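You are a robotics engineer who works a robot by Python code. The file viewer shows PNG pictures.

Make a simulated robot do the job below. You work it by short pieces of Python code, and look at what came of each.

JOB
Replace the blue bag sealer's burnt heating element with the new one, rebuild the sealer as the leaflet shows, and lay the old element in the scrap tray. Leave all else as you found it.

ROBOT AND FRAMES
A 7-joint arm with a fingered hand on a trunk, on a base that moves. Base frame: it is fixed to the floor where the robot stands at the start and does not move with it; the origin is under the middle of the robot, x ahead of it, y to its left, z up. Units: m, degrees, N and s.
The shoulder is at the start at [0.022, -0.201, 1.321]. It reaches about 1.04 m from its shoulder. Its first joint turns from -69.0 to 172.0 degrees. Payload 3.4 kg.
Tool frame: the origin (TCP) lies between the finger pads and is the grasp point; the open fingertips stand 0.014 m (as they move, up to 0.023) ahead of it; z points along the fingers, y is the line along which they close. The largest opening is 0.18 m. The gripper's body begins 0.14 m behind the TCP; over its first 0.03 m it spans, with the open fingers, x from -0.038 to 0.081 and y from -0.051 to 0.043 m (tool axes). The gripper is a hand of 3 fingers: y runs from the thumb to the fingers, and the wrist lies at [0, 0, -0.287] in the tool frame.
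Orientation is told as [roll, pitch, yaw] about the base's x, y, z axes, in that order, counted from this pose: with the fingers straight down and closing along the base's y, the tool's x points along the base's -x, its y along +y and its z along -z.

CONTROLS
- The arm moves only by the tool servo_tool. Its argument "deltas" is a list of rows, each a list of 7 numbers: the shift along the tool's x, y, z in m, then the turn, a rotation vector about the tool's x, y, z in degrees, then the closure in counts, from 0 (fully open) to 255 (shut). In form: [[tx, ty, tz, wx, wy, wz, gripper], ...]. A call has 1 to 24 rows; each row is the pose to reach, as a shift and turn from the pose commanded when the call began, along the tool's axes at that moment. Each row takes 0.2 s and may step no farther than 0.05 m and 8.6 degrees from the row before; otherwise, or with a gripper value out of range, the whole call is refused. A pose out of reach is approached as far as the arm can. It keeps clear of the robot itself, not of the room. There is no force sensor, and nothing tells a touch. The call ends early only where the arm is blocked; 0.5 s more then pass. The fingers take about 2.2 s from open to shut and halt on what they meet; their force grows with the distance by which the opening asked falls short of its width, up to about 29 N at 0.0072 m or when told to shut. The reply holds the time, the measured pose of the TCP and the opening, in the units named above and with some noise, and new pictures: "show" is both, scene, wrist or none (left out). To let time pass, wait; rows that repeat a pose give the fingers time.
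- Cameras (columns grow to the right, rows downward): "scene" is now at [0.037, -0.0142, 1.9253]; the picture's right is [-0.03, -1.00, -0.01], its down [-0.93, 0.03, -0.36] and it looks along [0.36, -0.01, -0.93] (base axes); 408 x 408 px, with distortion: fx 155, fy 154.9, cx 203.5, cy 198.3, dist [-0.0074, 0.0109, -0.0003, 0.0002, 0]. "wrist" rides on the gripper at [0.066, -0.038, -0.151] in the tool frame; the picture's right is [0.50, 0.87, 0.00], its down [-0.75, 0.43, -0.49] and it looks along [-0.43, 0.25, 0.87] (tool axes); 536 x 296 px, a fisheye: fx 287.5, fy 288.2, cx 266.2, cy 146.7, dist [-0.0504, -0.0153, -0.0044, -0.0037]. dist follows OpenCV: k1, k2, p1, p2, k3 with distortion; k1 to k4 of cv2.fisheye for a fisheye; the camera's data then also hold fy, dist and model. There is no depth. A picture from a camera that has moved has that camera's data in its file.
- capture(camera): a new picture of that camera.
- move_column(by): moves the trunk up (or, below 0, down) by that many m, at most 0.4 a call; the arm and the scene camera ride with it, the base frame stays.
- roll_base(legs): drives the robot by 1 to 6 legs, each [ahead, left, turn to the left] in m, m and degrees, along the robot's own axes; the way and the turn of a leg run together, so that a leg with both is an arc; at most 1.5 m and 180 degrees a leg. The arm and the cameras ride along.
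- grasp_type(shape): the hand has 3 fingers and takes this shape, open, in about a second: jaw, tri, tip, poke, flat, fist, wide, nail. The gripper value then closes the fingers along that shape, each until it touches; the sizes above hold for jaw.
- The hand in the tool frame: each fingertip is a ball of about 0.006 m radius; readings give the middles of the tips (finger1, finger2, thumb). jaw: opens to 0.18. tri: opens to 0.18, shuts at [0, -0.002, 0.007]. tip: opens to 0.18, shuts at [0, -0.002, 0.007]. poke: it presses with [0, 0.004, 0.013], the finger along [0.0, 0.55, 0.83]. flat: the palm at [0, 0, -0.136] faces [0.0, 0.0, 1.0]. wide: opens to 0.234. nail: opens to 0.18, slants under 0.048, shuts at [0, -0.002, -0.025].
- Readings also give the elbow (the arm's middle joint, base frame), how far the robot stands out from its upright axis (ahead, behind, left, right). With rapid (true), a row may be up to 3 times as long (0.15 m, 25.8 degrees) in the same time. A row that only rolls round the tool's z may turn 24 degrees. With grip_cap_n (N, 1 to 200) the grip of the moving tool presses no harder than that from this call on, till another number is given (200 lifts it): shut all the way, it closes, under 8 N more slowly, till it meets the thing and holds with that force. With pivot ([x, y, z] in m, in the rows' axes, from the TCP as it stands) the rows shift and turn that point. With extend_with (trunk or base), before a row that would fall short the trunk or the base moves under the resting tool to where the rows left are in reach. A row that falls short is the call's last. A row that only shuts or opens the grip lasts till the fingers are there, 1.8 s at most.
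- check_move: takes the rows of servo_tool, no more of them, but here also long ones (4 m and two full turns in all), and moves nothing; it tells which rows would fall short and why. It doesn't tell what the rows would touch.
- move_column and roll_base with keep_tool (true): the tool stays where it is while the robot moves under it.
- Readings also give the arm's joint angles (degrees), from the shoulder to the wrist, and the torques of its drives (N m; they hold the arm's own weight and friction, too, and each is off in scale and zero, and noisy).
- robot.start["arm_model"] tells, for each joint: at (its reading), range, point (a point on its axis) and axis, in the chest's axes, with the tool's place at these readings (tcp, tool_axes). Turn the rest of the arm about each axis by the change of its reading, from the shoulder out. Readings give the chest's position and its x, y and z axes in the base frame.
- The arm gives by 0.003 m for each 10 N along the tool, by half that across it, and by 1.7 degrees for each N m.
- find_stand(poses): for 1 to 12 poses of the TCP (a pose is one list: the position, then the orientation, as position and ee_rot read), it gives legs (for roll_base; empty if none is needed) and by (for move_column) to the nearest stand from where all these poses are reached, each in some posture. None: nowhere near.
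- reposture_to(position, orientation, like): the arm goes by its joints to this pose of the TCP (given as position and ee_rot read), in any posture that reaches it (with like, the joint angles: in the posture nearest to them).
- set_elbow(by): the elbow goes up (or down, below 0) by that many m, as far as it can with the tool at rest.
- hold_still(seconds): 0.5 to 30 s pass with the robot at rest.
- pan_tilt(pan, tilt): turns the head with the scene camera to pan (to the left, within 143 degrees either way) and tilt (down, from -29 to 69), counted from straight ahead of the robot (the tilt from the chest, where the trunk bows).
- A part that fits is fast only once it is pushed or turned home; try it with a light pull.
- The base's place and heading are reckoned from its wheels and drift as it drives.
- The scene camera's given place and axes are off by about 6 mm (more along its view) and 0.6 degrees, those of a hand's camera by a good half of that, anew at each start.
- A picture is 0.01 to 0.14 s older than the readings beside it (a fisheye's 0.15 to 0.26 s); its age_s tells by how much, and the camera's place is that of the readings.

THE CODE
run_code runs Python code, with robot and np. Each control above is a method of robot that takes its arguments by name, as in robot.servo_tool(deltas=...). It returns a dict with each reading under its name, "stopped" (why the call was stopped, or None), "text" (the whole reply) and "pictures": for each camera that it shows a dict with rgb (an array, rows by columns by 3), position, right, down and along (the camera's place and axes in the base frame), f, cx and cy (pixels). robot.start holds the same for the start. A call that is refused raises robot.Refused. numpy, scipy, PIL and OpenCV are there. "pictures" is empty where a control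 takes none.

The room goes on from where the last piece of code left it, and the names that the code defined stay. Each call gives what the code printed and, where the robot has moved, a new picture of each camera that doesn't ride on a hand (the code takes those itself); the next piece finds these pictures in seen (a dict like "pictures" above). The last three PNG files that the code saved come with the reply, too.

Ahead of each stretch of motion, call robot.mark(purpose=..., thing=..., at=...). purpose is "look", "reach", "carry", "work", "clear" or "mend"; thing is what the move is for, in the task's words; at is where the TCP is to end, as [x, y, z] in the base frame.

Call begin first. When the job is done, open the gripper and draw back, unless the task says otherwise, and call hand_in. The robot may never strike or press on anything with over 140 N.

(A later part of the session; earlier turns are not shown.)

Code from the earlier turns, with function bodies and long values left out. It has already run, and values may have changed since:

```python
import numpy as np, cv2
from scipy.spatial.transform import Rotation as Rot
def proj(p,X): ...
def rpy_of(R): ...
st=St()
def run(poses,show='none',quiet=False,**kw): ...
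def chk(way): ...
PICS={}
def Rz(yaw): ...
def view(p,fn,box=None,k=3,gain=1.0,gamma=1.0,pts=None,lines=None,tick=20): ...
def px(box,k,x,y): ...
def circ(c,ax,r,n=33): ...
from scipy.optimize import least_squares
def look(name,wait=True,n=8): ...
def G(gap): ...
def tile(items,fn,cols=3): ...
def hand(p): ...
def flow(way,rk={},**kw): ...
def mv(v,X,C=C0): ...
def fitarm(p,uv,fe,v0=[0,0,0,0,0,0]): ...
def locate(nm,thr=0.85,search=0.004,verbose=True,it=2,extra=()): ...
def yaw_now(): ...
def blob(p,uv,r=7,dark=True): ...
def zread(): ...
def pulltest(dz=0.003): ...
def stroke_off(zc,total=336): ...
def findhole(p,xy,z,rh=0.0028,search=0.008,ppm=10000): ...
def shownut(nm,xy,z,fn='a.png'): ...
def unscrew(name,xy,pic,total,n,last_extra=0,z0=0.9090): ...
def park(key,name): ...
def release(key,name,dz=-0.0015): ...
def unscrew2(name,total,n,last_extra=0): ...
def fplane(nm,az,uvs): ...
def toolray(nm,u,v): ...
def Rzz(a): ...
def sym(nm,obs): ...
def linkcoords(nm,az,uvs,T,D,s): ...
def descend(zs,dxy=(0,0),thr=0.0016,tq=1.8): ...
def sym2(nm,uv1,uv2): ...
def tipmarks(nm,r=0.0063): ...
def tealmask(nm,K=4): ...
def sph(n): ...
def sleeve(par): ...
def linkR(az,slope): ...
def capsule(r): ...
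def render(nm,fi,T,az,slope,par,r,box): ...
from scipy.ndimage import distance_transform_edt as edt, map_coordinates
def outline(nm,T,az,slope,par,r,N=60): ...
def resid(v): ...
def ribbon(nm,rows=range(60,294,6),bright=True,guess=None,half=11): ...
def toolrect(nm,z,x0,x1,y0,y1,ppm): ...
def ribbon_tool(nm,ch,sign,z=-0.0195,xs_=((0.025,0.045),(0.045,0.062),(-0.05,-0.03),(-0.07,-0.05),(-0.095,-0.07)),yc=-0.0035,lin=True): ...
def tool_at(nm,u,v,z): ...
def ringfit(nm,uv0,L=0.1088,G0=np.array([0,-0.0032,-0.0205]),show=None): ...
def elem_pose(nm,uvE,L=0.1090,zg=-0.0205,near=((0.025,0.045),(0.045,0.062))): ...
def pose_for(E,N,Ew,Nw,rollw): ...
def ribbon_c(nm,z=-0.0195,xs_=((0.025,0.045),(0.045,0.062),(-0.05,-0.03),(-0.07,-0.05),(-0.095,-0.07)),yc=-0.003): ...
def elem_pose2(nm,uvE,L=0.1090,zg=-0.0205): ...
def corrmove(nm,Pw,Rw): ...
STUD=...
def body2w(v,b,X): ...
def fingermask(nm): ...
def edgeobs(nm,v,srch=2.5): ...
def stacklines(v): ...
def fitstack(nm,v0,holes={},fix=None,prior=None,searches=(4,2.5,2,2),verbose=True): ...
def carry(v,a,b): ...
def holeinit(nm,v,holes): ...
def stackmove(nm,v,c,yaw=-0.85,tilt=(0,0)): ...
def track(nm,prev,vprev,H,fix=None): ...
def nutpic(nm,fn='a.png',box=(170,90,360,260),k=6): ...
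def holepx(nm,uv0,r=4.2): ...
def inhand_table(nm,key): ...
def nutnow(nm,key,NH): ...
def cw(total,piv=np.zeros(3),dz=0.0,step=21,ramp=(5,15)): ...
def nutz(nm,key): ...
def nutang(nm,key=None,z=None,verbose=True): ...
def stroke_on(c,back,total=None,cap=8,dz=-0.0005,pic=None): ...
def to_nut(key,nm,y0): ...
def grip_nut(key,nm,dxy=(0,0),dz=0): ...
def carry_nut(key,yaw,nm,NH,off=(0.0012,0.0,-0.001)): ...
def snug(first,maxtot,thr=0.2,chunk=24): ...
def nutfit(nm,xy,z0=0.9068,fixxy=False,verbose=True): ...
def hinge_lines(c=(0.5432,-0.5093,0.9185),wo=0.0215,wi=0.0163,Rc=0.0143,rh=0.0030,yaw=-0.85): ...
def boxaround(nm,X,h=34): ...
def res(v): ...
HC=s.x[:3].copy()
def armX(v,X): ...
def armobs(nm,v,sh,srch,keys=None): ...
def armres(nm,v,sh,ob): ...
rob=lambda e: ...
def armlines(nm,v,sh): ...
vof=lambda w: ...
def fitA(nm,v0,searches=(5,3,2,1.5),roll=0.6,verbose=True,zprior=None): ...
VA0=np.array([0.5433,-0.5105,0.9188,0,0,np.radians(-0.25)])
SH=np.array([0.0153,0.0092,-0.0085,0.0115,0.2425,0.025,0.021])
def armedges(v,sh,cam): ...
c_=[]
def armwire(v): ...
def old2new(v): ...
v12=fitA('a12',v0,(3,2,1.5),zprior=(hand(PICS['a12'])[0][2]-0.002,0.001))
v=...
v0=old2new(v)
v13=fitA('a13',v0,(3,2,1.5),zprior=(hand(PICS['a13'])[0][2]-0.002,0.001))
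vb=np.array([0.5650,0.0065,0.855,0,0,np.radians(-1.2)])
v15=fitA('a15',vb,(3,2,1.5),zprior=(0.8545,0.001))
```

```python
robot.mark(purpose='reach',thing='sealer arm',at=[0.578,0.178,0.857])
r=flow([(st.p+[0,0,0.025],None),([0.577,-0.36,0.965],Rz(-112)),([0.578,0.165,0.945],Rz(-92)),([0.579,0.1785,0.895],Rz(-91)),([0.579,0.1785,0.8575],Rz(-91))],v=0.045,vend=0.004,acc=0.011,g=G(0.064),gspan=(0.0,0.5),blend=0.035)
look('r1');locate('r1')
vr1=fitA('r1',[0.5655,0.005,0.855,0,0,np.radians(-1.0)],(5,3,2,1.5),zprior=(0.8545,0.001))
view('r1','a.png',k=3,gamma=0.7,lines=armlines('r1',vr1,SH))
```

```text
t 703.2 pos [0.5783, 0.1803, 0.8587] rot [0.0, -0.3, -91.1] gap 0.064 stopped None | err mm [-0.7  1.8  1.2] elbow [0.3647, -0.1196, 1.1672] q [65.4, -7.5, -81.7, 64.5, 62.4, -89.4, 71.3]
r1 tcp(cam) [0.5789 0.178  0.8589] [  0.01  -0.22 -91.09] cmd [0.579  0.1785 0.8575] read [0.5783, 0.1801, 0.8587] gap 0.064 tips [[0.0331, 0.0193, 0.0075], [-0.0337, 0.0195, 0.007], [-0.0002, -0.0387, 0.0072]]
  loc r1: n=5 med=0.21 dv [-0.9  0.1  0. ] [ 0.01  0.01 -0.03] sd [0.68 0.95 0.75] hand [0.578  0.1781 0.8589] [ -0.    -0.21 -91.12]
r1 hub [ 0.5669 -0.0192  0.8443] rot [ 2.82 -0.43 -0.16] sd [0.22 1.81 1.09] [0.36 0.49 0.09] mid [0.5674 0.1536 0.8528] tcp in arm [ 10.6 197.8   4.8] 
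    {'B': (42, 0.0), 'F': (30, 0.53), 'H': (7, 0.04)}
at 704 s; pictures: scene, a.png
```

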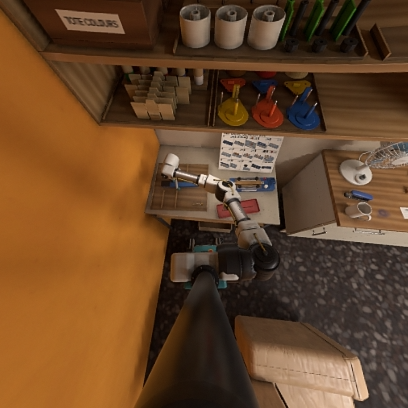

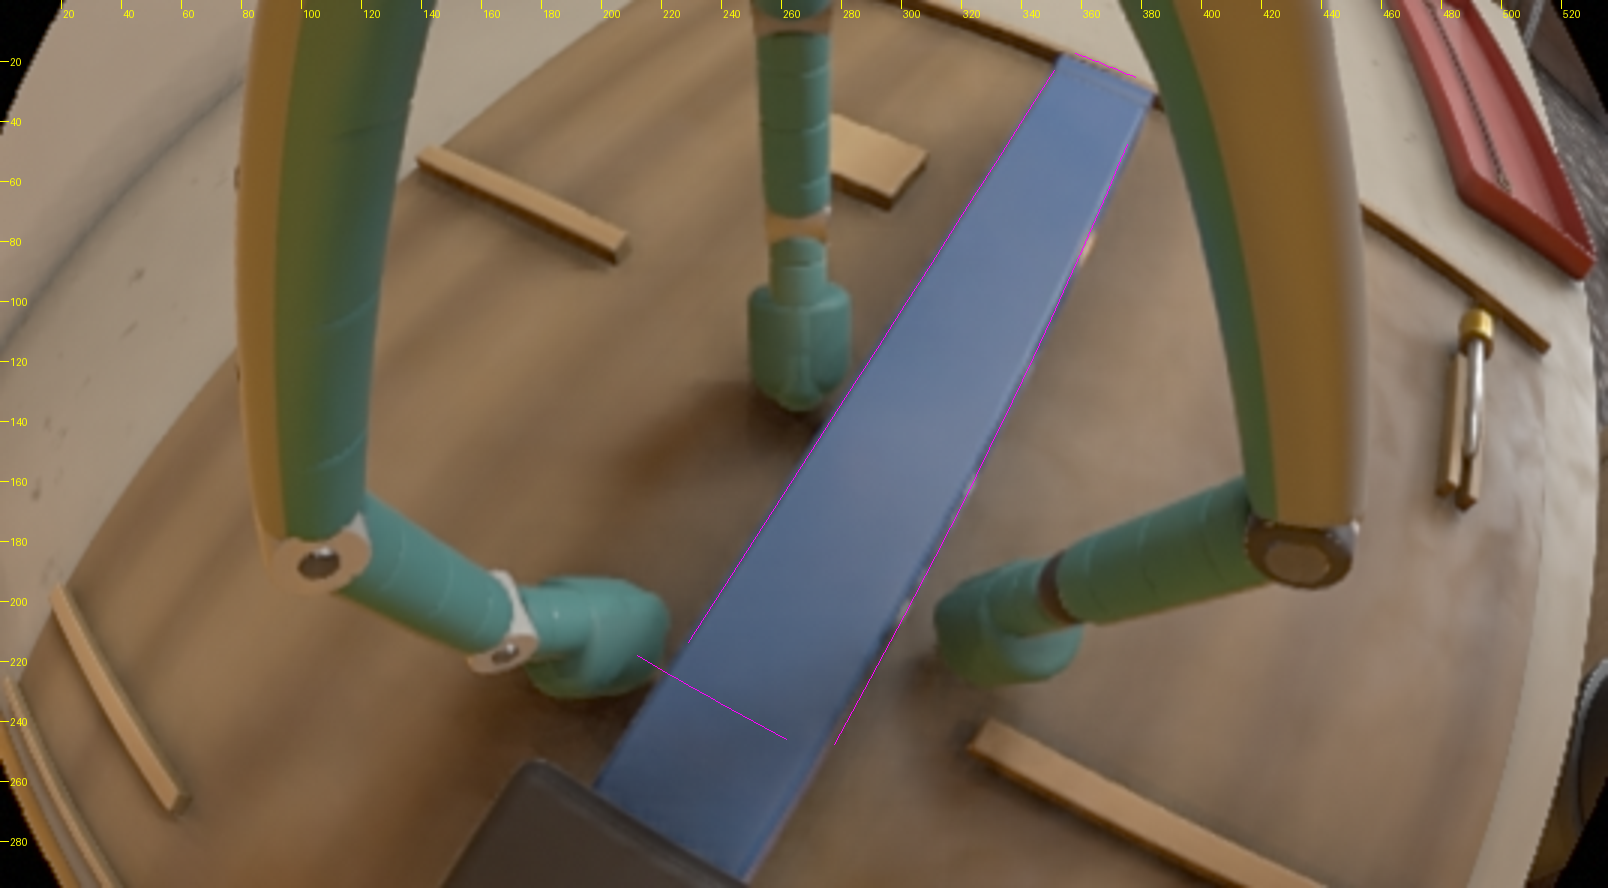

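```python
def fitA(nm,v0,searches=(4,3,2,1.5),roll=0.6,verbose=True,zprior=None,pn0=10,h0=4):
    v=np.array(v0,float);v0=v.copy()
    for it,sr in enumerate(searches):
        o=armobs(nm,v,SH,sr,('B','F'))+armobs(nm,v,SH,h0 if it==0 else sr,('H',))+armobs(nm,v,SH,pn0 if it==0 else sr,('Pn',))
        wt=np.array([{'B':0.35,'F':0.35}.get(x[0],1.0) for x in o]);sc=1.5 if it==0 else 0.4
        def f(v):
            r=[wt*rob(armres(nm,v,SH,o)/sc),[np.degrees(v[4]-v0[4])/roll,(v[1]-v0[1])/0.01,np.degrees(v[3]-v0[3])/4]]
            if zprior is not None: r.append([(armX(v,[0,0.173,0])[0,2]-zprior[0])/zprior[1]])
            return np.concatenate(r)
        s=least_squares(f,v,x_scale=1e-3);v=s.x
    e=armres(nm,v,SH,o);sd=np.sqrt(np.diag(np.linalg.pinv(s.jac.T@s.jac)));P,R=hand(PICS[nm])
    if verbose: print(nm,'hub',np.round(v[:3],4),'rot',np.round(np.degrees(v[3:]),2),'sd',np.round(sd[:3]*1e3,2),np.round(np.degrees(sd[3:]),2),'mid',np.round(armX(v,[0,0.173,0])[0],4),'tcp in arm',np.round(Rot.from_rotvec(v[3:]).inv().apply(P-v[:3])*1e3,1),'\n   ',{k:(sum(x[0]==k for x in o),round(float(np.median(e[[x[0]==k for x in o]])),2)) for k in dict.fromkeys(x[0] for x in o)})
    return v
vr1=fitA('r1',[0.5655,0.003,0.855,0,0,np.radians(-0.6)],zprior=(0.8545,0.001),h0=2)
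for n in ('a2','a5'): fitA(n,VA0,zprior=(0.9188,0.001),pn0=4,h0=2)
tile([('r1',b,7,dict(gamma=0.65,lines=armlines('r1',vr1,SH))) for b in ((310,0,420,80),(150,216,260,296))],'a.png',2)
```

```text
r1 hub [0.5637 0.0025 0.8574] rot [-1.08 -0.11 -1.21] sd [0.32 0.11 0.22] [0.27 0.53 0.12] mid [0.5674 0.1755 0.8542] tcp in arm [ 10.6 175.8   4.7] 
    {'B': (38, -0.11), 'F': (19, 0.19), 'H': (7, -0.02), 'Pn': (7, 0.0)}
a2 hub [ 0.5429 -0.5105  0.9187] rot [ 0.16  0.27 -0.25] sd [0.28 0.11 0.2 ] [0.28 0.52 0.11] mid [ 0.5436 -0.3375  0.9192] tcp in arm [  7.2 166.8   6.6] 
    {'B': (29, 0.18), 'F': (38, -0.2), 'H': (7, -0.01), 'Pn': (4, 0.04)}
a5 hub [ 0.5429 -0.5111  0.9188] rot [0.19 0.16 0.19] sd [0.27 0.11 0.19] [0.27 0.51 0.11] mid [ 0.5423 -0.3381  0.9193] tcp in arm [  8.3 167.2   8. ] 
    {'B': (36, 0.12), 'F': (40, -0.16), 'H': (7, -0.03), 'Pn': (5, -0.01)}
at 704 s; pictures: a.png
```

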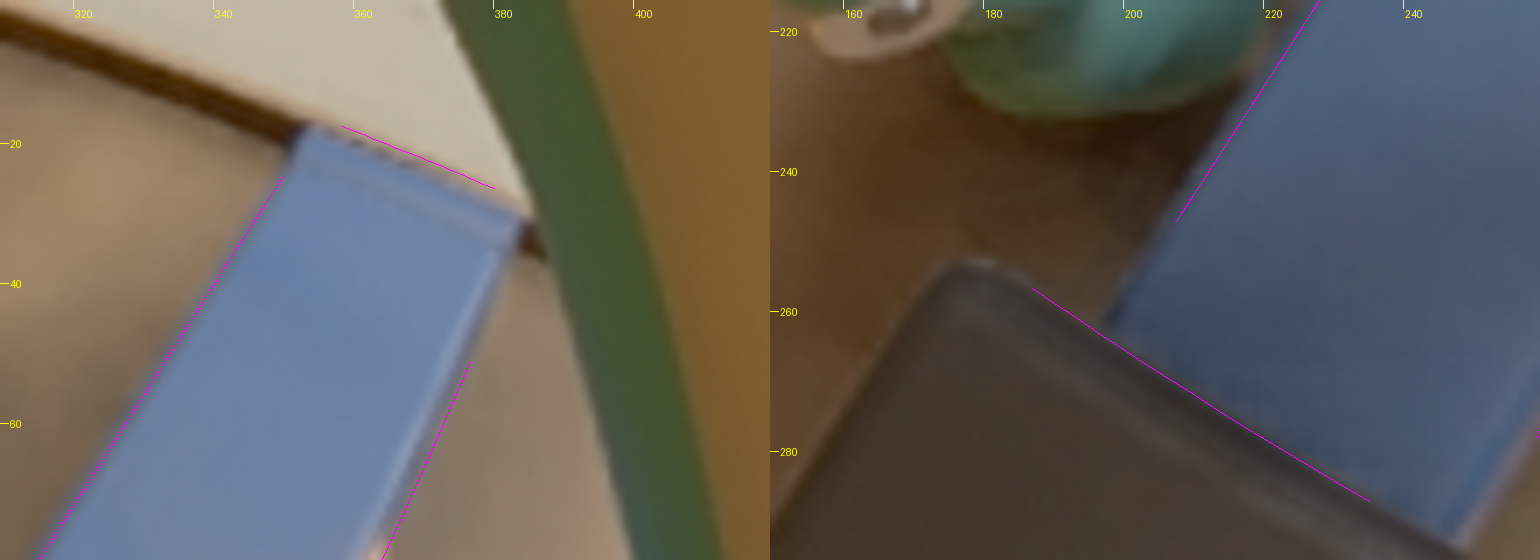

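```python
vr1[2]=0.8547;vr1[3]=0
r=run([(st.p+[0,-0.0022,-0.0017],st.R,G(0.058)),(st.p+[0,-0.0022,-0.0017],st.R,255)],grip_cap_n=18);print(r['fingertips'])
r=robot.hold_still(seconds=1.2);st.last=r;print(r['fingertips'],r['finger_gap'])
look('r2',wait=False);locate('r2');vr2=fitA('r2',vr1,zprior=(0.8547,0.001),h0=1.2,pn0=5)
robot.mark(purpose='carry',thing='sealer arm',at=[0.556,-0.337,0.921])
r=run([(st.p+[0,0,d],st.R,255) for d in (0.002,0.006,0.012,0.02)]);print(r['fingertips'])
look('r3');locate('r3');vr3=fitA('r3',carry(vr2,'r2','r3'),zprior=(hand(PICS['r3'])[0][2]-0.002,0.0015),h0=5)
view('r3','a.png',k=3,gamma=0.7,lines=armlines('r3',vr3,SH))
```

```text
t 705.7 pos [0.5802, 0.1763, 0.8556] rot [0.1, -0.3, -91.1] gap 0.0378 stopped None | err mm [ 1.2  0.  -0.2] elbow [0.367, -0.1221, 1.1671] q [65.2, -7.1, -81.7, 64.7, 62.2, -89.3, 71.3]
[[0.018, 0.0108, 0.0072], [-0.0118, 0.0091, 0.008], [0.0004, -0.0343, 0.0068]]
[[0.007, 0.0068, 0.0038], [-0.002, 0.0077, 0.0055], [0.0007, -0.0326, 0.0057]] 0.0326
r2 tcp(cam) [0.5783 0.176  0.8553] [ -0.    -0.25 -91.19] cmd [0.579  0.1763 0.8558] read [0.5792, 0.1786, 0.8545] gap 0.0326 tips [[0.007, 0.0068, 0.0038], [-0.002, 0.0077, 0.0055], [0.0007, -0.0326, 0.0057]]
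  loc r2: n=5 med=0.20 dv [-0.5 -0.1  0.1] [ 0.01  0.01 -0.  ] sd [0.68 0.95 0.74] hand [0.5778 0.1759 0.8554] [ -0.01  -0.24 -91.2 ]
r2 hub [0.5655 0.0041 0.858 ] rot [-1.02 -0.17 -0.3 ] sd [0.38 0.09 0.22] [0.31 0.56 0.13] mid [0.5665 0.1771 0.8549] tcp in arm [ 11.4 171.9   0.4] 
    {'B': (6, 0.51), 'F': (38, -0.03), 'H': (7, 0.03), 'Pn': (6, -0.0)}
t 708.2 pos [0.5796, 0.1779, 0.8751] rot [0.0, -0.3, -91.1] gap 0.0333 stopped None | err mm [ 0.6  1.6 -0.7] elbow [0.3708, -0.1255, 1.1745] q [66.1, -6.5, -80.5, 67.1, 62.6, -91.4, 72.4]
[[0.0087, 0.0047, 0.0043], [-0.0001, 0.0052, 0.0061], [0.0001, -0.0336, 0.0069]]
r3 tcp(cam) [0.578  0.1772 0.8754] [  0.04  -0.25 -91.08] cmd [0.579  0.1763 0.8758] read [0.5797, 0.1778, 0.8752] gap 0.0338 tips [[0.0087, 0.0047, 0.0043], [-0.0025, 0.0048, 0.006], [-0.0001, -0.0345, 0.0065]]
  loc r3: n=4 med=0.27 dv [-0.6 -0.4  0.6] [-0.02  0.03  0.  ] sd [0.69 0.97 0.78] hand [0.5775 0.1769 0.876 ] [  0.02  -0.27 -91.08]
r3 hub [0.5685 0.0056 0.8717] rot [ 0.51 -0.68  1.76] sd [0.28 0.13 0.21] [0.37 0.53 0.11] mid [0.5632 0.1785 0.8732] tcp in arm [ 14.3 170.9   2.7] 
    {'B': (31, -0.54), 'F': (40, 0.2), 'H': (7, 0.06), 'Pn': (5, 0.03)}
at 709 s; pictures: scene, a.png
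```

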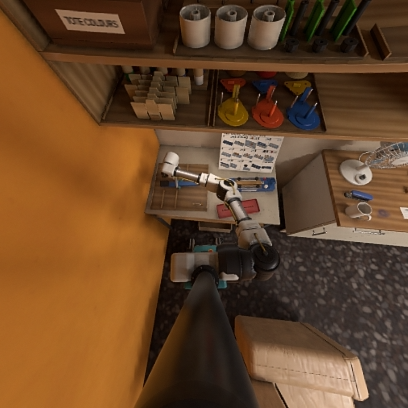

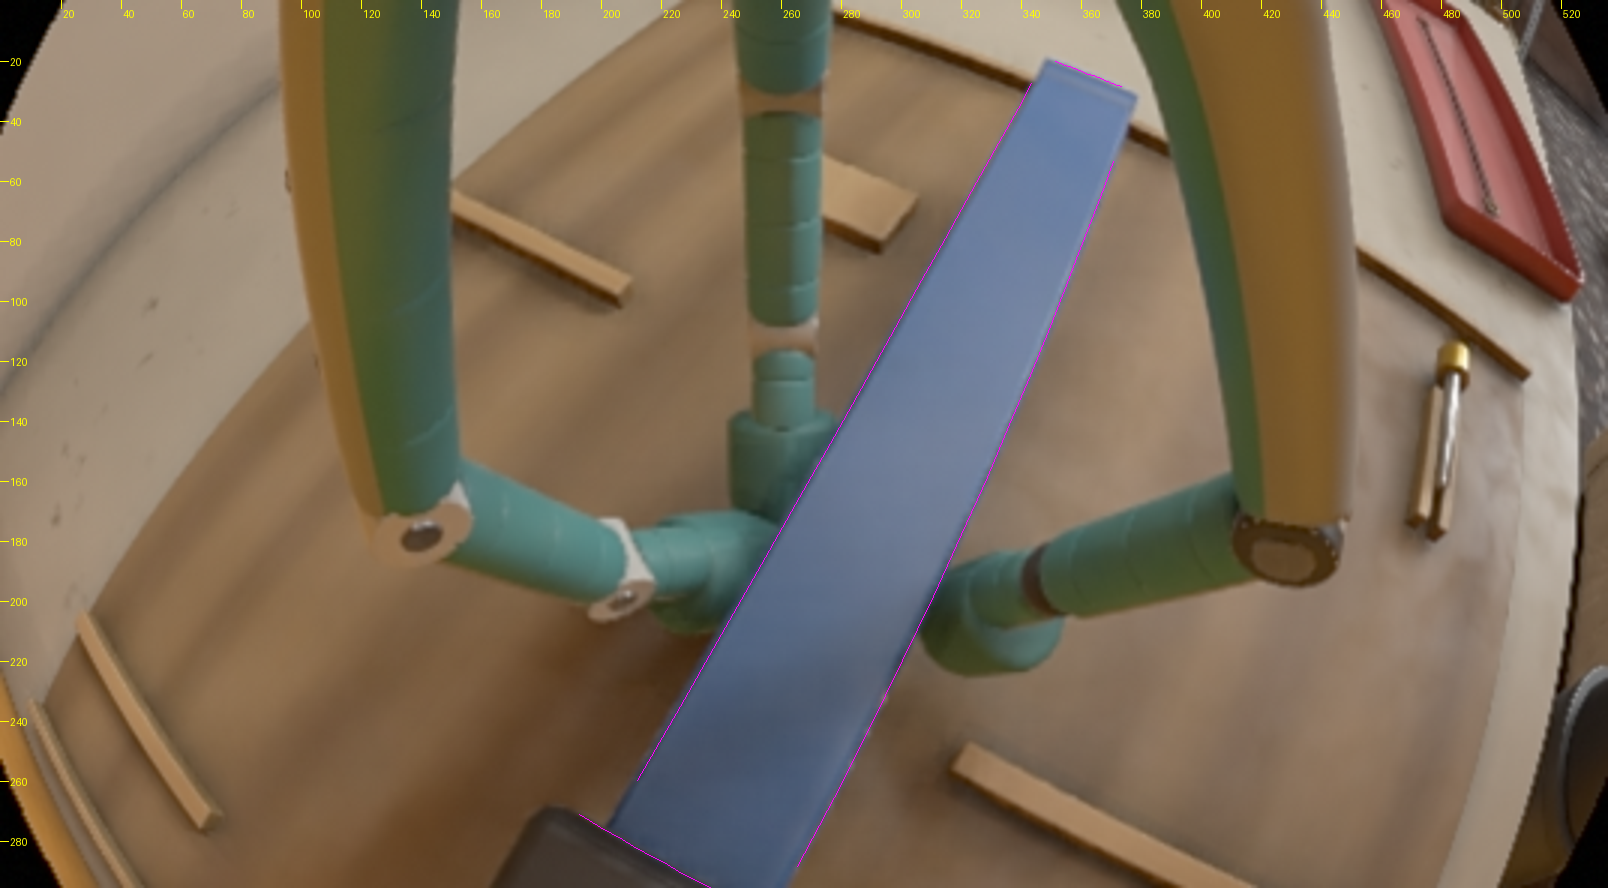

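```python
VH=np.array([0.5433,-0.5098,0.9188,0,0,np.radians(-0.85)])
def armmove(nm,v,hub,pitch=0.0,yaw=-0.85,keep_roll=True):
    """hand command that takes the held arm from pose v to the given hub place, pitch and yaw"""
    Pa,Ra=hand(PICS[nm]);D=(Rot.from_rotvec([np.radians(pitch),v[4] if keep_roll else 0,np.radians(yaw)])*Rot.from_rotvec(v[3:6]).inv()).as_matrix()
    return corrmove(nm,np.array(hub)+D@(Pa-v[:3]),D@Ra)
Pc,Rc=armmove('r3',vr3,VH[:3]+[0,0.002,0.038],pitch=0.5);print(Pc,rpy_of(Rc))
r=flow([(st.p+[0,-0.005,0.045],None),([0.572,0.06,0.972],None),([Pc[0],Pc[1]+0.05,0.972],Rc),(Pc,Rc)],v=0.036,acc=0.007,vend=0.003,blend=0.04);print(r['fingertips'])
look('r4');locate('r4');vr4=fitA('r4',carry(vr3,'r3','r4'),zprior=(hand(PICS['r4'])[0][2]-0.0027,0.0015),searches=(8,5,3,2,1.5),h0=6)
view('r4','a.png',k=3,gamma=0.7,lines=armlines('r4',vr4,SH))
```

```text
[ 0.5616 -0.3377  0.9609] [ -0.0117   0.0059 -93.6099]
t 713.4 pos [0.5605, -0.3357, 0.9631] rot [0.0, 0.0, -93.7] gap 0.0342 stopped None | err mm [-1.1  2.   2.2] elbow [0.2351, -0.508, 1.2338] q [64.2, 57.4, -66.6, 105.5, 76.6, -94.5, 48.4]
[[0.0082, 0.0039, 0.0044], [-0.0012, 0.0041, 0.0054], [0.0004, -0.0342, 0.0054]]
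r4 tcp(cam) [ 0.561  -0.3374  0.9617] [ -0.11  -0.12 -93.61] cmd [ 0.5616 -0.3377  0.9609] read [0.5606, -0.3356, 0.9633] gap 0.0342 tips [[0.0082, 0.0039, 0.0044], [-0.0012, 0.0041, 0.0054], [0.0004, -0.0342, 0.0054]]
  loc r4: n=21 med=0.14 dv [-0.9  0.2  0.4] [ 0.09 -0.14 -0.12] sd [0.24 0.19 0.18] hand [ 0.5601 -0.3372  0.9621] [  0.02  -0.02 -93.72]
r4 hub [ 0.5471 -0.5074  0.9558] rot [ 1.16 -0.8   0.59] sd [0.27 0.14 0.19] [0.34 0.55 0.1 ] mid [ 0.5453 -0.3344  0.9593] tcp in arm [ 14.8 170.1   2.6] 
    {'B': (30, -0.03), 'F': (40, -0.03), 'H': (7, -0.0), 'Pn': (4, -0.0)}
at 714 s; pictures: scene, a.png
```

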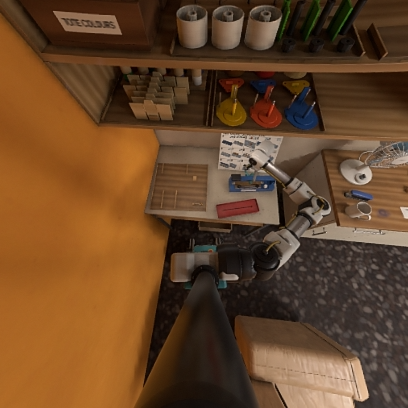

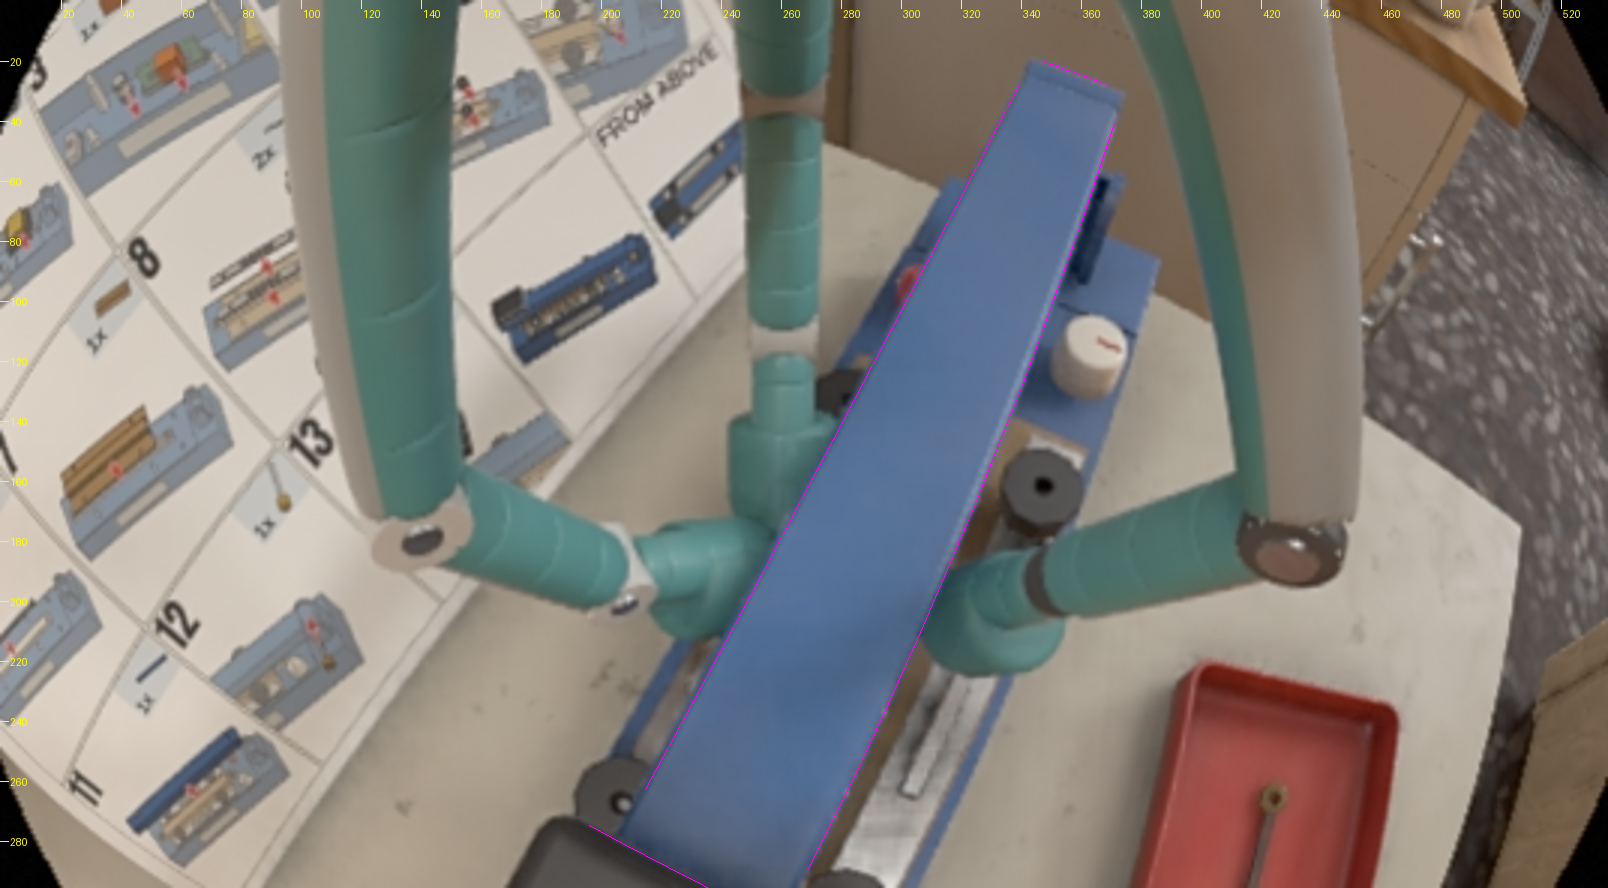

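```python
VH[0]=0.5431
Pc,Rc=armmove('r4',vr4,VH[:3]+[0,0.0012,0.0260],pitch=0.9,yaw=-0.95);print(Pc,rpy_of(Rc))
r=flow([(Pc,Rc)],v=0.005,acc=0.003,vend=0.002,av=1.0);print(r['fingertips'])
look('r5');locate('r5');vr5=fitA('r5',carry(vr4,'r4','r5'),zprior=(hand(PICS['r5'])[0][2]-0.0027,0.0015),h0=3,pn0=4)
nutfit('r5',STUD['FR'],0.9072)
tile([('r5',(300,0,410,110),7,dict(gamma=0.6,lines=armlines('r5',vr5,SH)+hinge_lines(HC,0.0213,0.0167,0.0123,0.0032)[::2])),('r5',(300,0,410,110),7,dict(gamma=0.6))],'a.png',2)
```

```text
[ 0.5622 -0.3393  0.9491] [ -0.0066  -0.248  -95.1476]
t 715.0 pos [0.5626, -0.3376, 0.9496] rot [0.1, -0.3, -95.3] gap 0.0342 stopped None | err mm [0.4 1.7 0.5] elbow [0.2354, -0.5089, 1.2309] q [63.9, 57.5, -68.2, 104.9, 75.7, -92.8, 49.6]
[[0.0082, 0.0039, 0.0044], [-0.0012, 0.0041, 0.0054], [0.0004, -0.0342, 0.0054]]
r5 tcp(cam) [ 0.5609 -0.3406  0.9492] [  0.06  -0.29 -95.25] cmd [ 0.5622 -0.3393  0.9491] read [0.5626, -0.3375, 0.9496] gap 0.0342 tips [[0.0082, 0.0039, 0.0044], [-0.0012, 0.0041, 0.0054], [0.0004, -0.0342, 0.0054]]
  loc r5: n=20 med=0.16 dv [-0.5  0.1 -0.1] [ 0.    0.   -0.01] sd [0.24 0.2  0.19] hand [ 0.5603 -0.3405  0.9491] [  0.05  -0.28 -95.26]
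r5 hub [ 0.5429 -0.5103  0.9441] rot [ 0.74 -0.91 -0.92] sd [0.27 0.13 0.19] [0.33 0.55 0.1 ] mid [ 0.5456 -0.3373  0.9463] tcp in arm [ 14.8 170.1   2.6] 
    {'B': (31, -0.13), 'F': (40, -0.0), 'H': (7, 0.02), 'Pn': (4, -0.04)}
  r5: centre [ 0.5142 -0.3989] R 12.66 angle 30.0 rms 0.27 n 180 px [348.52 155.96] -> top z on axis 0.9066
at 716 s; pictures: scene, a.png
```

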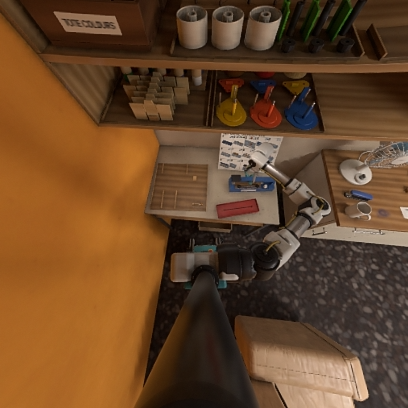

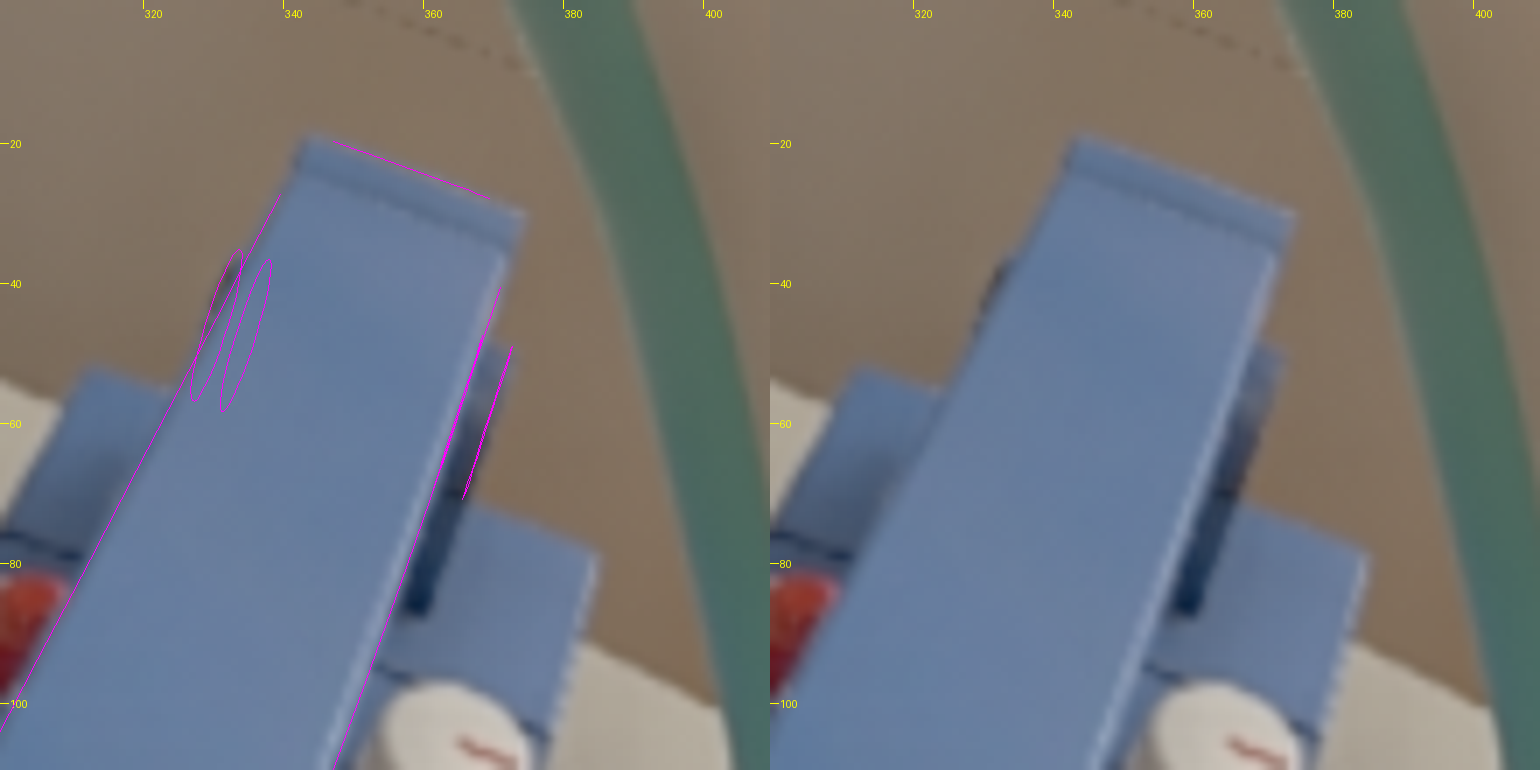

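```python
def cheekx(nm,c,yaw):
    p=PICS[nm];a=p['rgb'].astype(float);ax=Rzz(yaw)@np.array([1.,0,0]);out={}
    for side,angs in ((-1,np.arange(20,121,12)),(1,np.arange(70,121,10))):
        r_=[]
        for an in angs:
            X=np.array(c)+ax*side*0.0213+0.0115*np.array([0,np.cos(np.radians(an)),np.sin(np.radians(an))]);s=np.arange(-0.003,0.00301,0.0001)
            q=proj(p,X+np.outer(s,ax));pr=np.array([map_coordinates(a[...,k],[q[:,1],q[:,0]],order=1) for k in range(3)]);b=pr[2]-pr[0];g=(b[:-8]-b[8:])*side
            i=g.argmax();w=np.clip(g-0.6*g[i],0,None)
            if g[i]>4: r_.append(s[4:-4]@w/w.sum())
        out[side]=c[0]+np.median(r_) if r_ else np.nan
    return out
for n in ('a1','a2','a5','a6'): print(n,cheekx(n,(0.5433,-0.5105,0.9188),-0.25))
for n in ('r4','r5','m11','m12','m41','m40'): print(n,cheekx(n,HC,-0.85))
```

```text
a1 {-1: np.float64(0.5417759924100907), 1: np.float64(0.5437650140903568)}
a2 {-1: np.float64(0.5425194141317026), 1: np.float64(0.5439529137706931)}
a5 {-1: np.float64(0.5423057466324761), 1: np.float64(0.5439682213932203)}
a6 {-1: np.float64(0.5421148637978074), 1: np.float64(0.5437639348726885)}
r4 {-1: np.float64(0.5428948497087979), 1: nan}
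r5 {-1: np.float64(0.5430332706463344), 1: np.float64(0.5430292742978223)}
m11 {-1: np.float64(0.5414078217689515), 1: np.float64(0.5444770106485702)}
m12 {-1: np.float64(0.5415592697987521), 1: np.float64(0.5440684353528994)}
m41 {-1: np.float64(0.5427259357148638), 1: np.float64(0.5435992554608522)}
m40 {-1: np.float64(0.5442299095436135), 1: np.float64(0.5439538926476596)}
at 716 s; pictures: none, as the robot has not moved
```

```python
p0=st.p.copy();print(st.last['joint torques'])
r=run([(p0+[0.0004,0.0012,-0.001],st.R,255)]+[(p0+[0.0004,0.0014,-d],st.R,255) for d in (0.003,0.006,0.010,0.014)]);print(r['fingertips'],r['joint torques'])
look('r6');locate('r6');vr6=fitA('r6',carry(vr5,'r5','r6'),zprior=(hand(PICS['r6'])[0][2]-0.0027,0.0015),h0=7,pn0=4)
tile([('r6',(300,0,410,110),7,dict(gamma=0.6,lines=armlines('r6',vr6,SH))),('r6',(300,0,410,110),7,dict(gamma=0.6))],'a.png',2)
```

```text
[20.52, 5.86, 11.32, 1.44, -1.04, -0.08, 0.0]
t 717.0 pos [0.5626, -0.3381, 0.9358] rot [0.0, -0.3, -95.3] gap 0.0296 stopped None | err mm [ 0.  -0.2  0.7] elbow [0.2351, -0.5082, 1.2229] q [62.8, 57.0, -68.6, 104.1, 74.7, -91.6, 49.4]
[[0.0053, 0.0036, 0.0048], [0.0009, 0.0046, 0.0049], [0.0002, -0.028, 0.0055]] [20.31, 6.42, 11.29, 1.53, -1.14, 0.0, 0.02]
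r6 tcp(cam) [ 0.5605 -0.3394  0.9356] [  0.09  -0.24 -95.33] cmd [ 0.5626 -0.3379  0.9351] read [0.5625, -0.3382, 0.9359] gap 0.0296 tips [[0.0053, 0.0036, 0.0048], [0.0009, 0.0046, 0.0049], [0.0002, -0.028, 0.0055]]
  loc r6: n=19 med=0.18 dv [ 0.6 -0.1  0.2] [-0.04  0.01  0.03] sd [0.24 0.19 0.19] hand [ 0.5611 -0.3395  0.9358] [  0.08  -0.28 -95.3 ]
r6 hub [ 0.5426 -0.5098  0.9302] rot [ 1.18 -1.14 -2.01] sd [0.27 0.14 0.27] [0.33 0.54 0.11] mid [ 0.5486 -0.337   0.9338] tcp in arm [ 12.6 171.    1.8] 
    {'B': (30, 0.05), 'F': (38, -0.04), 'H': (7, 0.01), 'Pn': (5, -0.01)}
at 718 s; pictures: scene, a.png
```

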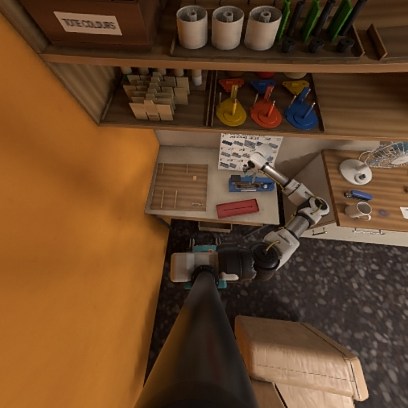

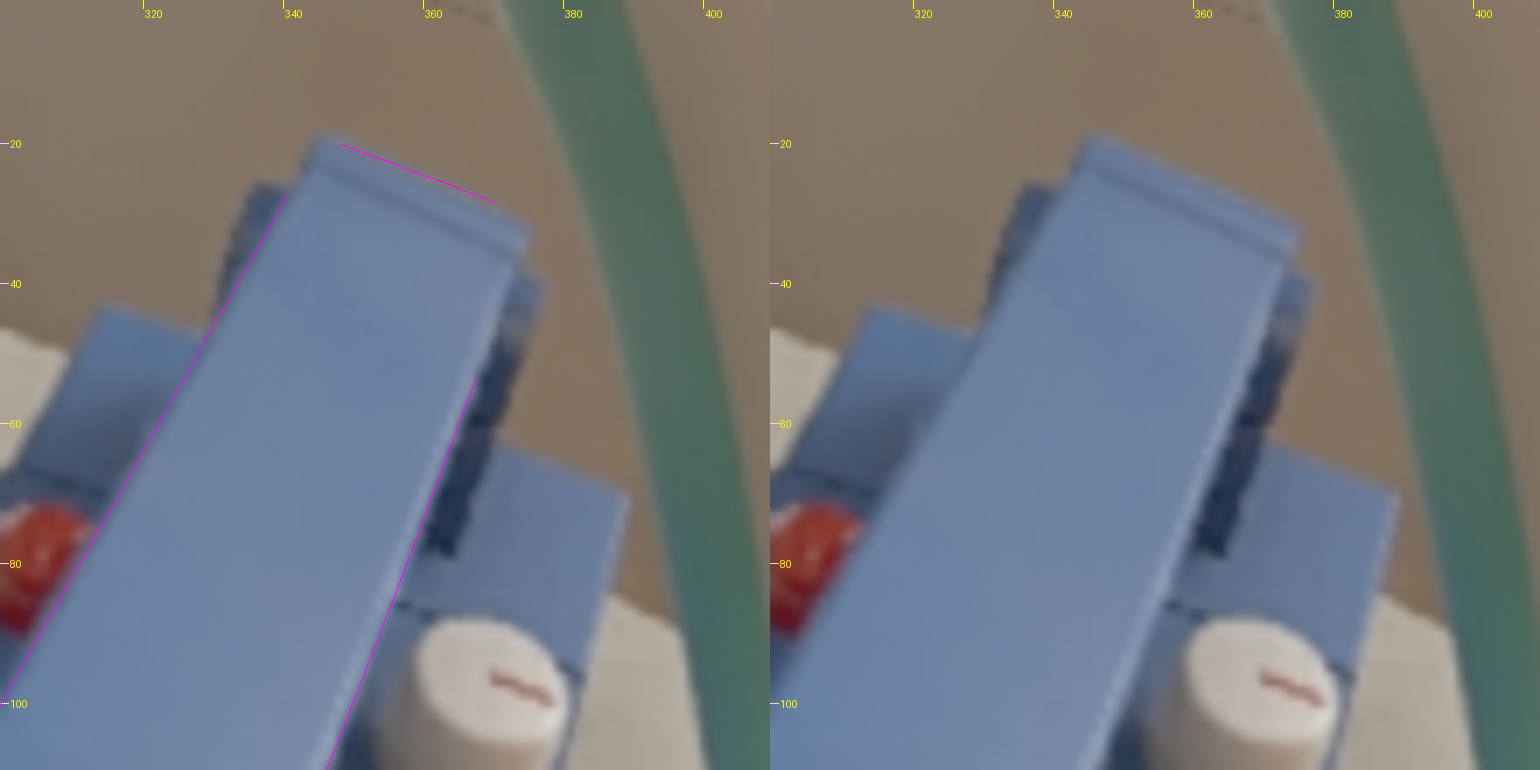

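```python
for n,v in (('r4',vr4),('r5',vr5),('r6',vr6)): w_=fitA(n,v,zprior=(hand(PICS[n])[0][2]-0.0027,0.0015),h0=2,pn0=2,roll=6,searches=(3,2,2,1.5))
vr6=w_
for n in ('a2','a5'): fitA(n,VA0,zprior=(0.9188,0.001),pn0=4,h0=2,roll=6)
tile([(n,(130,0,420,296),2.7,dict(gamma=0.65,lines=armlines(n,v,SH))) for n,v in (('r5',vr5),('r6',vr6))],'a.png',2)
```

```text
r4 hub [ 0.5471 -0.5074  0.9558] rot [ 1.16 -1.28  0.58] sd [0.31 0.14 0.19] [0.34 1.36 0.1 ] mid [ 0.5453 -0.3344  0.9593] tcp in arm [ 14.8 170.1   2.5] 
    {'B': (29, -0.1), 'F': (40, -0.02), 'H': (7, 0.0), 'Pn': (4, 0.0)}
r5 hub [ 0.5429 -0.5103  0.9441] rot [ 0.72 -1.32 -0.93] sd [0.31 0.13 0.19] [0.33 1.35 0.1 ] mid [ 0.5457 -0.3373  0.9463] tcp in arm [ 14.8 170.1   2.5] 
    {'B': (30, -0.13), 'F': (40, 0.03), 'H': (7, -0.01), 'Pn': (4, -0.04)}
r6 hub [ 0.5429 -0.5099  0.9302] rot [ 1.19 -5.57 -2.08] sd [0.3  0.14 0.19] [0.32 1.37 0.1 ] mid [ 0.549  -0.337   0.9341] tcp in arm [ 12.3 171.    0.6] 
    {'B': (29, 0.13), 'F': (39, -0.07), 'H': (7, -0.01), 'Pn': (5, -0.05)}
a2 hub [ 0.5429 -0.5105  0.9187] rot [ 0.1   1.18 -0.27] sd [0.26 0.1  0.19] [0.29 1.01 0.11] mid [ 0.5437 -0.3375  0.919 ] tcp in arm [  7.  166.8   6.9] 
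    {'B': (30, 0.08), 'F': (38, -0.1), 'H': (7, 0.0), 'Pn': (5, 0.0)}
a5 hub [ 0.5429 -0.5111  0.9187] rot [0.15 0.61 0.17] sd [0.26 0.11 0.2 ] [0.29 0.98 0.11] mid [ 0.5424 -0.3381  0.9192] tcp in arm [  8.2 167.2   8.2] 
    {'B': (37, 0.08), 'F': (41, -0.11), 'H': (7, -0.04), 'Pn': (5, 0.01)}
at 718 s; pictures: a.png
```

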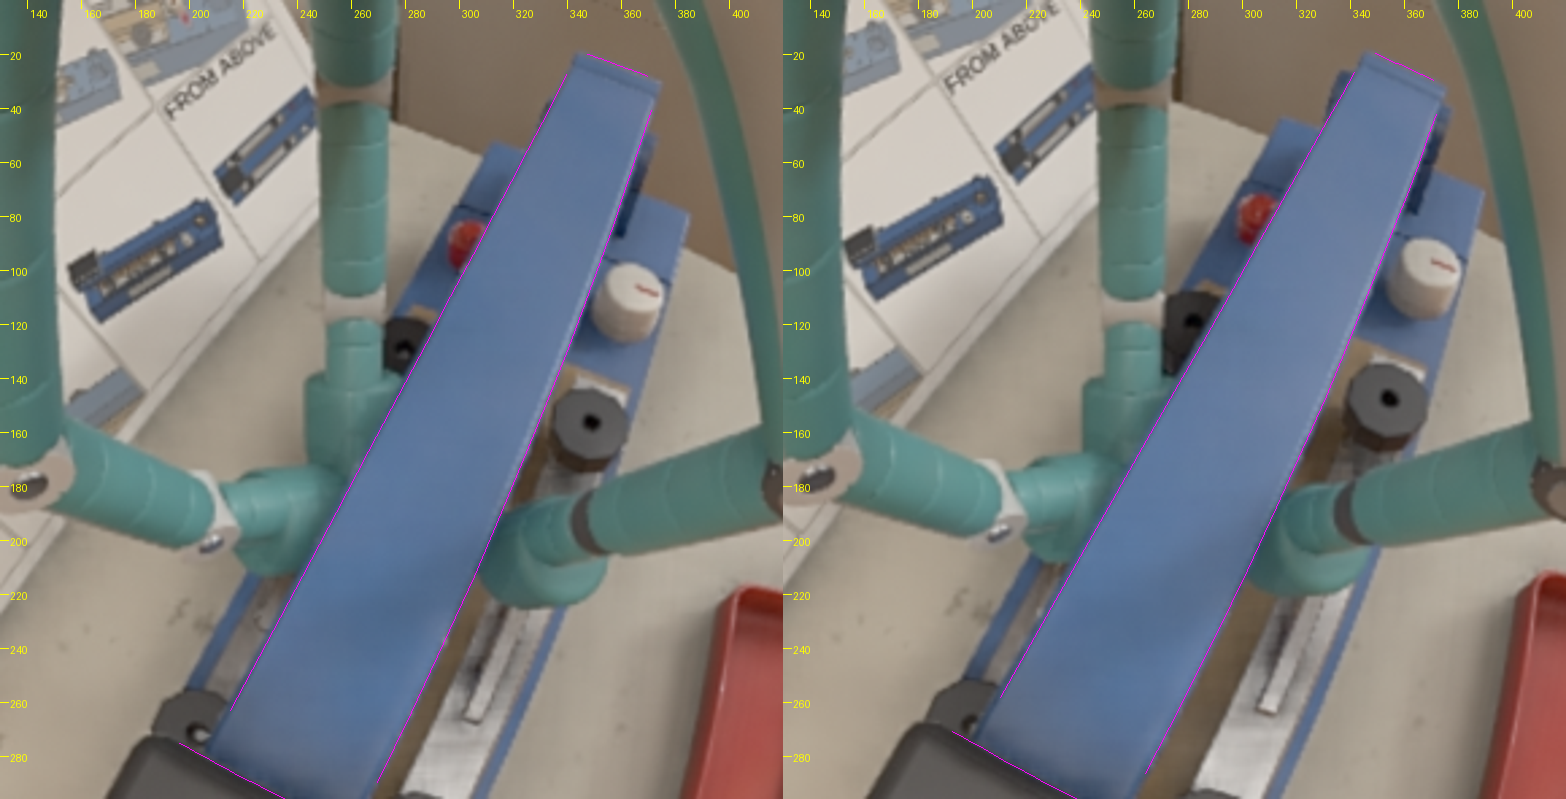

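```python
Pc,Rc=armmove('r6',vr6,[0.5432,-0.5088,0.9218],pitch=0.6,yaw=-0.85,keep_roll=False);print(Pc,rpy_of(Rc),Pc-st.p)
r=flow([(st.p+(Pc-st.p)*[0.7,0.7,0.3],Rot.from_rotvec(0.7*Rot.from_matrix(Rc@st.R.T).as_rotvec()).as_matrix()@st.R),(Pc,Rc)],v=0.003,acc=0.002,vend=0.0015,av=1.5,blend=0.002);print(r['fingertips'],r['joint torques'])
look('r7');locate('r7');vr7=fitA('r7',carry(vr6,'r6','r7'),zprior=(hand(PICS['r7'])[0][2]-0.0015,0.0015),h0=5,pn0=4,roll=6,searches=(5,3,2,1.5))
tile([('r7',(130,0,420,296),2.7,dict(gamma=0.65,lines=armlines('r7',vr7,SH))),('r7',(300,0,410,110),7,dict(gamma=0.6))],'a.png',2)
```

```text
[ 0.5595 -0.3365  0.9235] [ -5.5167  -1.229  -93.8124] [-0.003   0.0015 -0.0117]
t 719.3 pos [0.5591, -0.3342, 0.9231] rot [-5.6, -1.2, -93.6] gap 0.0298 stopped None | err mm [-0.4  2.3 -0.4] elbow [0.2548, -0.4938, 1.2213] q [63.8, 53.3, -69.6, 98.4, 77.1, -95.6, 46.1]
[[0.0053, 0.0036, 0.0048], [0.0009, 0.0046, 0.0049], [0.0002, -0.028, 0.0055]] [22.12, 5.1, 10.85, 1.38, -0.86, -0.18, -0.08]
r7 tcp(cam) [ 0.5583 -0.337   0.9231] [ -5.63  -1.19 -93.57] cmd [ 0.5595 -0.3365  0.9235] read [0.5591, -0.3342, 0.9232] gap 0.0298 tips [[0.0053, 0.0036, 0.0048], [0.0009, 0.0046, 0.0049], [0.0002, -0.028, 0.0055]]
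  loc r7: n=17 med=0.25 dv [-0.4 -0.1  0.4] [-0.05 -0.04 -0.07] sd [0.25 0.24 0.23] hand [ 0.558  -0.337   0.9235] [ -5.59  -1.24 -93.64]
r7 hub [ 0.5444 -0.5078  0.9218] rot [ 0.52  0.38 -0.46] sd [0.31 0.14 0.19] [0.31 1.36 0.1 ] mid [ 0.5458 -0.3348  0.9234] tcp in arm [ 12.2 170.9   0.2] 
    {'B': (30, 0.36), 'F': (39, -0.16), 'H': (7, -0.02), 'Pn': (5, -0.0)}
at 720 s; pictures: scene, a.png
```

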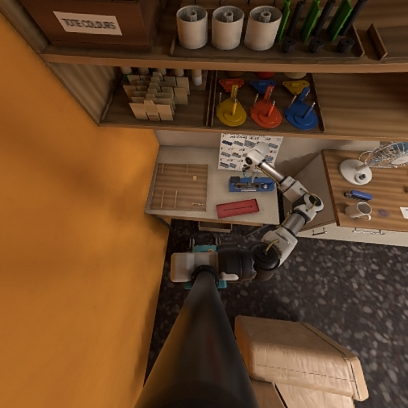

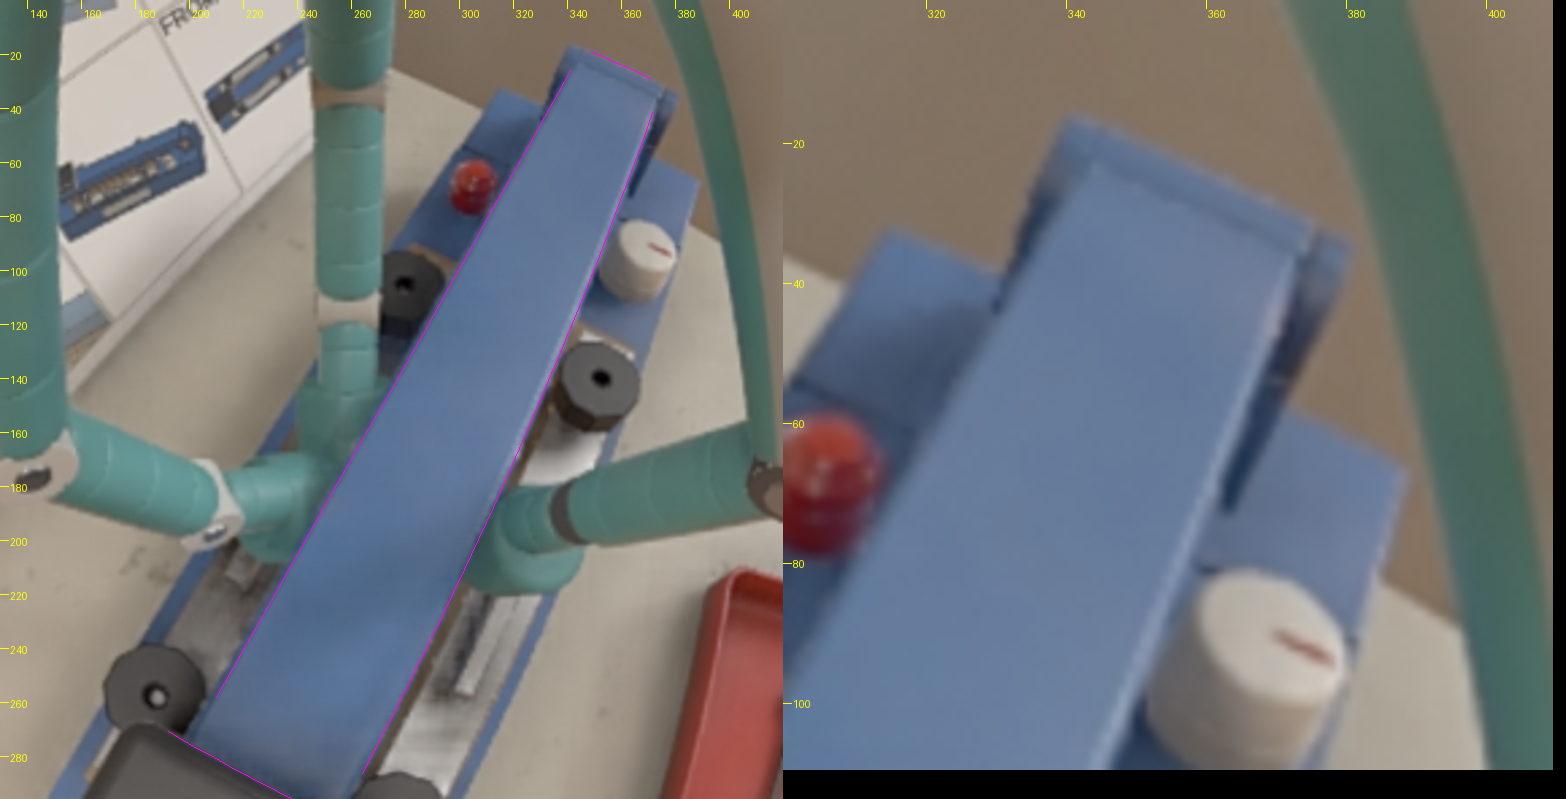

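```python
Pc,Rc=armmove('r7',vr7,[0.5435,-0.5095,0.9188],pitch=0.0,yaw=-0.8);print(Pc-st.p,rpy_of(Rc))
p0=st.p.copy();d=Pc-p0;Rm=Rot.from_rotvec(0.6*Rot.from_matrix(Rc@st.R.T).as_rotvec()).as_matrix()@st.R
r=run([(p0+d*[0.6,0.6,0.2],Rm,255),(p0+d*[1,1,0.55],Rc,255),(p0+d*[1,1,0.85],Rc,255),(Pc,Rc,255)]);print(r['fingertips'],r['joint torques'])
look('r8');locate('r8');vr8=fitA('r8',carry(vr7,'r7','r8'),zprior=(hand(PICS['r8'])[0][2]-0.0003,0.0015),h0=3,pn0=4,roll=6,searches=(4,3,2,1.5));nutfit('r8',STUD['FR'],0.9072)
tile([('r8',(130,0,420,296),2.7,dict(gamma=0.65,lines=armlines('r8',vr8,SH))),('r8',(300,0,410,110),7,dict(gamma=0.6))],'a.png',2)
```

```text
[ 0.0001 -0.0018 -0.0046] [ -5.484   -1.7512 -94.1515]
t 720.8 pos [0.5584, -0.3376, 0.9202] rot [-5.5, -1.7, -94.1] gap 0.0297 stopped None | err mm [-1.3  0.7  1.3] elbow [0.2552, -0.4894, 1.2201] q [63.6, 53.1, -69.8, 98.0, 76.7, -95.5, 46.4]
[[0.006, 0.0039, 0.0035], [0.0009, 0.0046, 0.0049], [0.0002, -0.028, 0.0055]] [21.17, 5.61, 11.23, 1.12, -1.01, -0.09, -0.08]
r8 tcp(cam) [ 0.5584 -0.34    0.9201] [ -5.52  -1.61 -94.12] cmd [ 0.5597 -0.3383  0.9189] read [0.5583, -0.3378, 0.9202] gap 0.0297 tips [[0.006, 0.0039, 0.0035], [0.0009, 0.0046, 0.0049], [0.0002, -0.028, 0.0055]]
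  loc r8: n=17 med=0.19 dv [ 0.   0.5 -0.2] [-0.04  0.01 -0.05] sd [0.24 0.22 0.21] hand [ 0.5584 -0.3395  0.9198] [ -5.53  -1.65 -94.17]
r8 hub [ 0.5444 -0.51    0.9195] rot [ 0.34  0.09 -0.67] sd [0.32 0.14 0.19] [0.32 1.38 0.1 ] mid [ 0.5464 -0.337   0.9205] tcp in arm [ 12.  170.7  -0.6] 
    {'B': (30, 0.31), 'F': (39, -0.11), 'H': (7, 0.0), 'Pn': (5, -0.04)}
  r8: centre [ 0.5142 -0.3989] R 12.67 angle 28.0 rms 0.27 n 180 px [352.95 139.41] -> top z on axis 0.9066
at 721 s; pictures: scene, a.png
```

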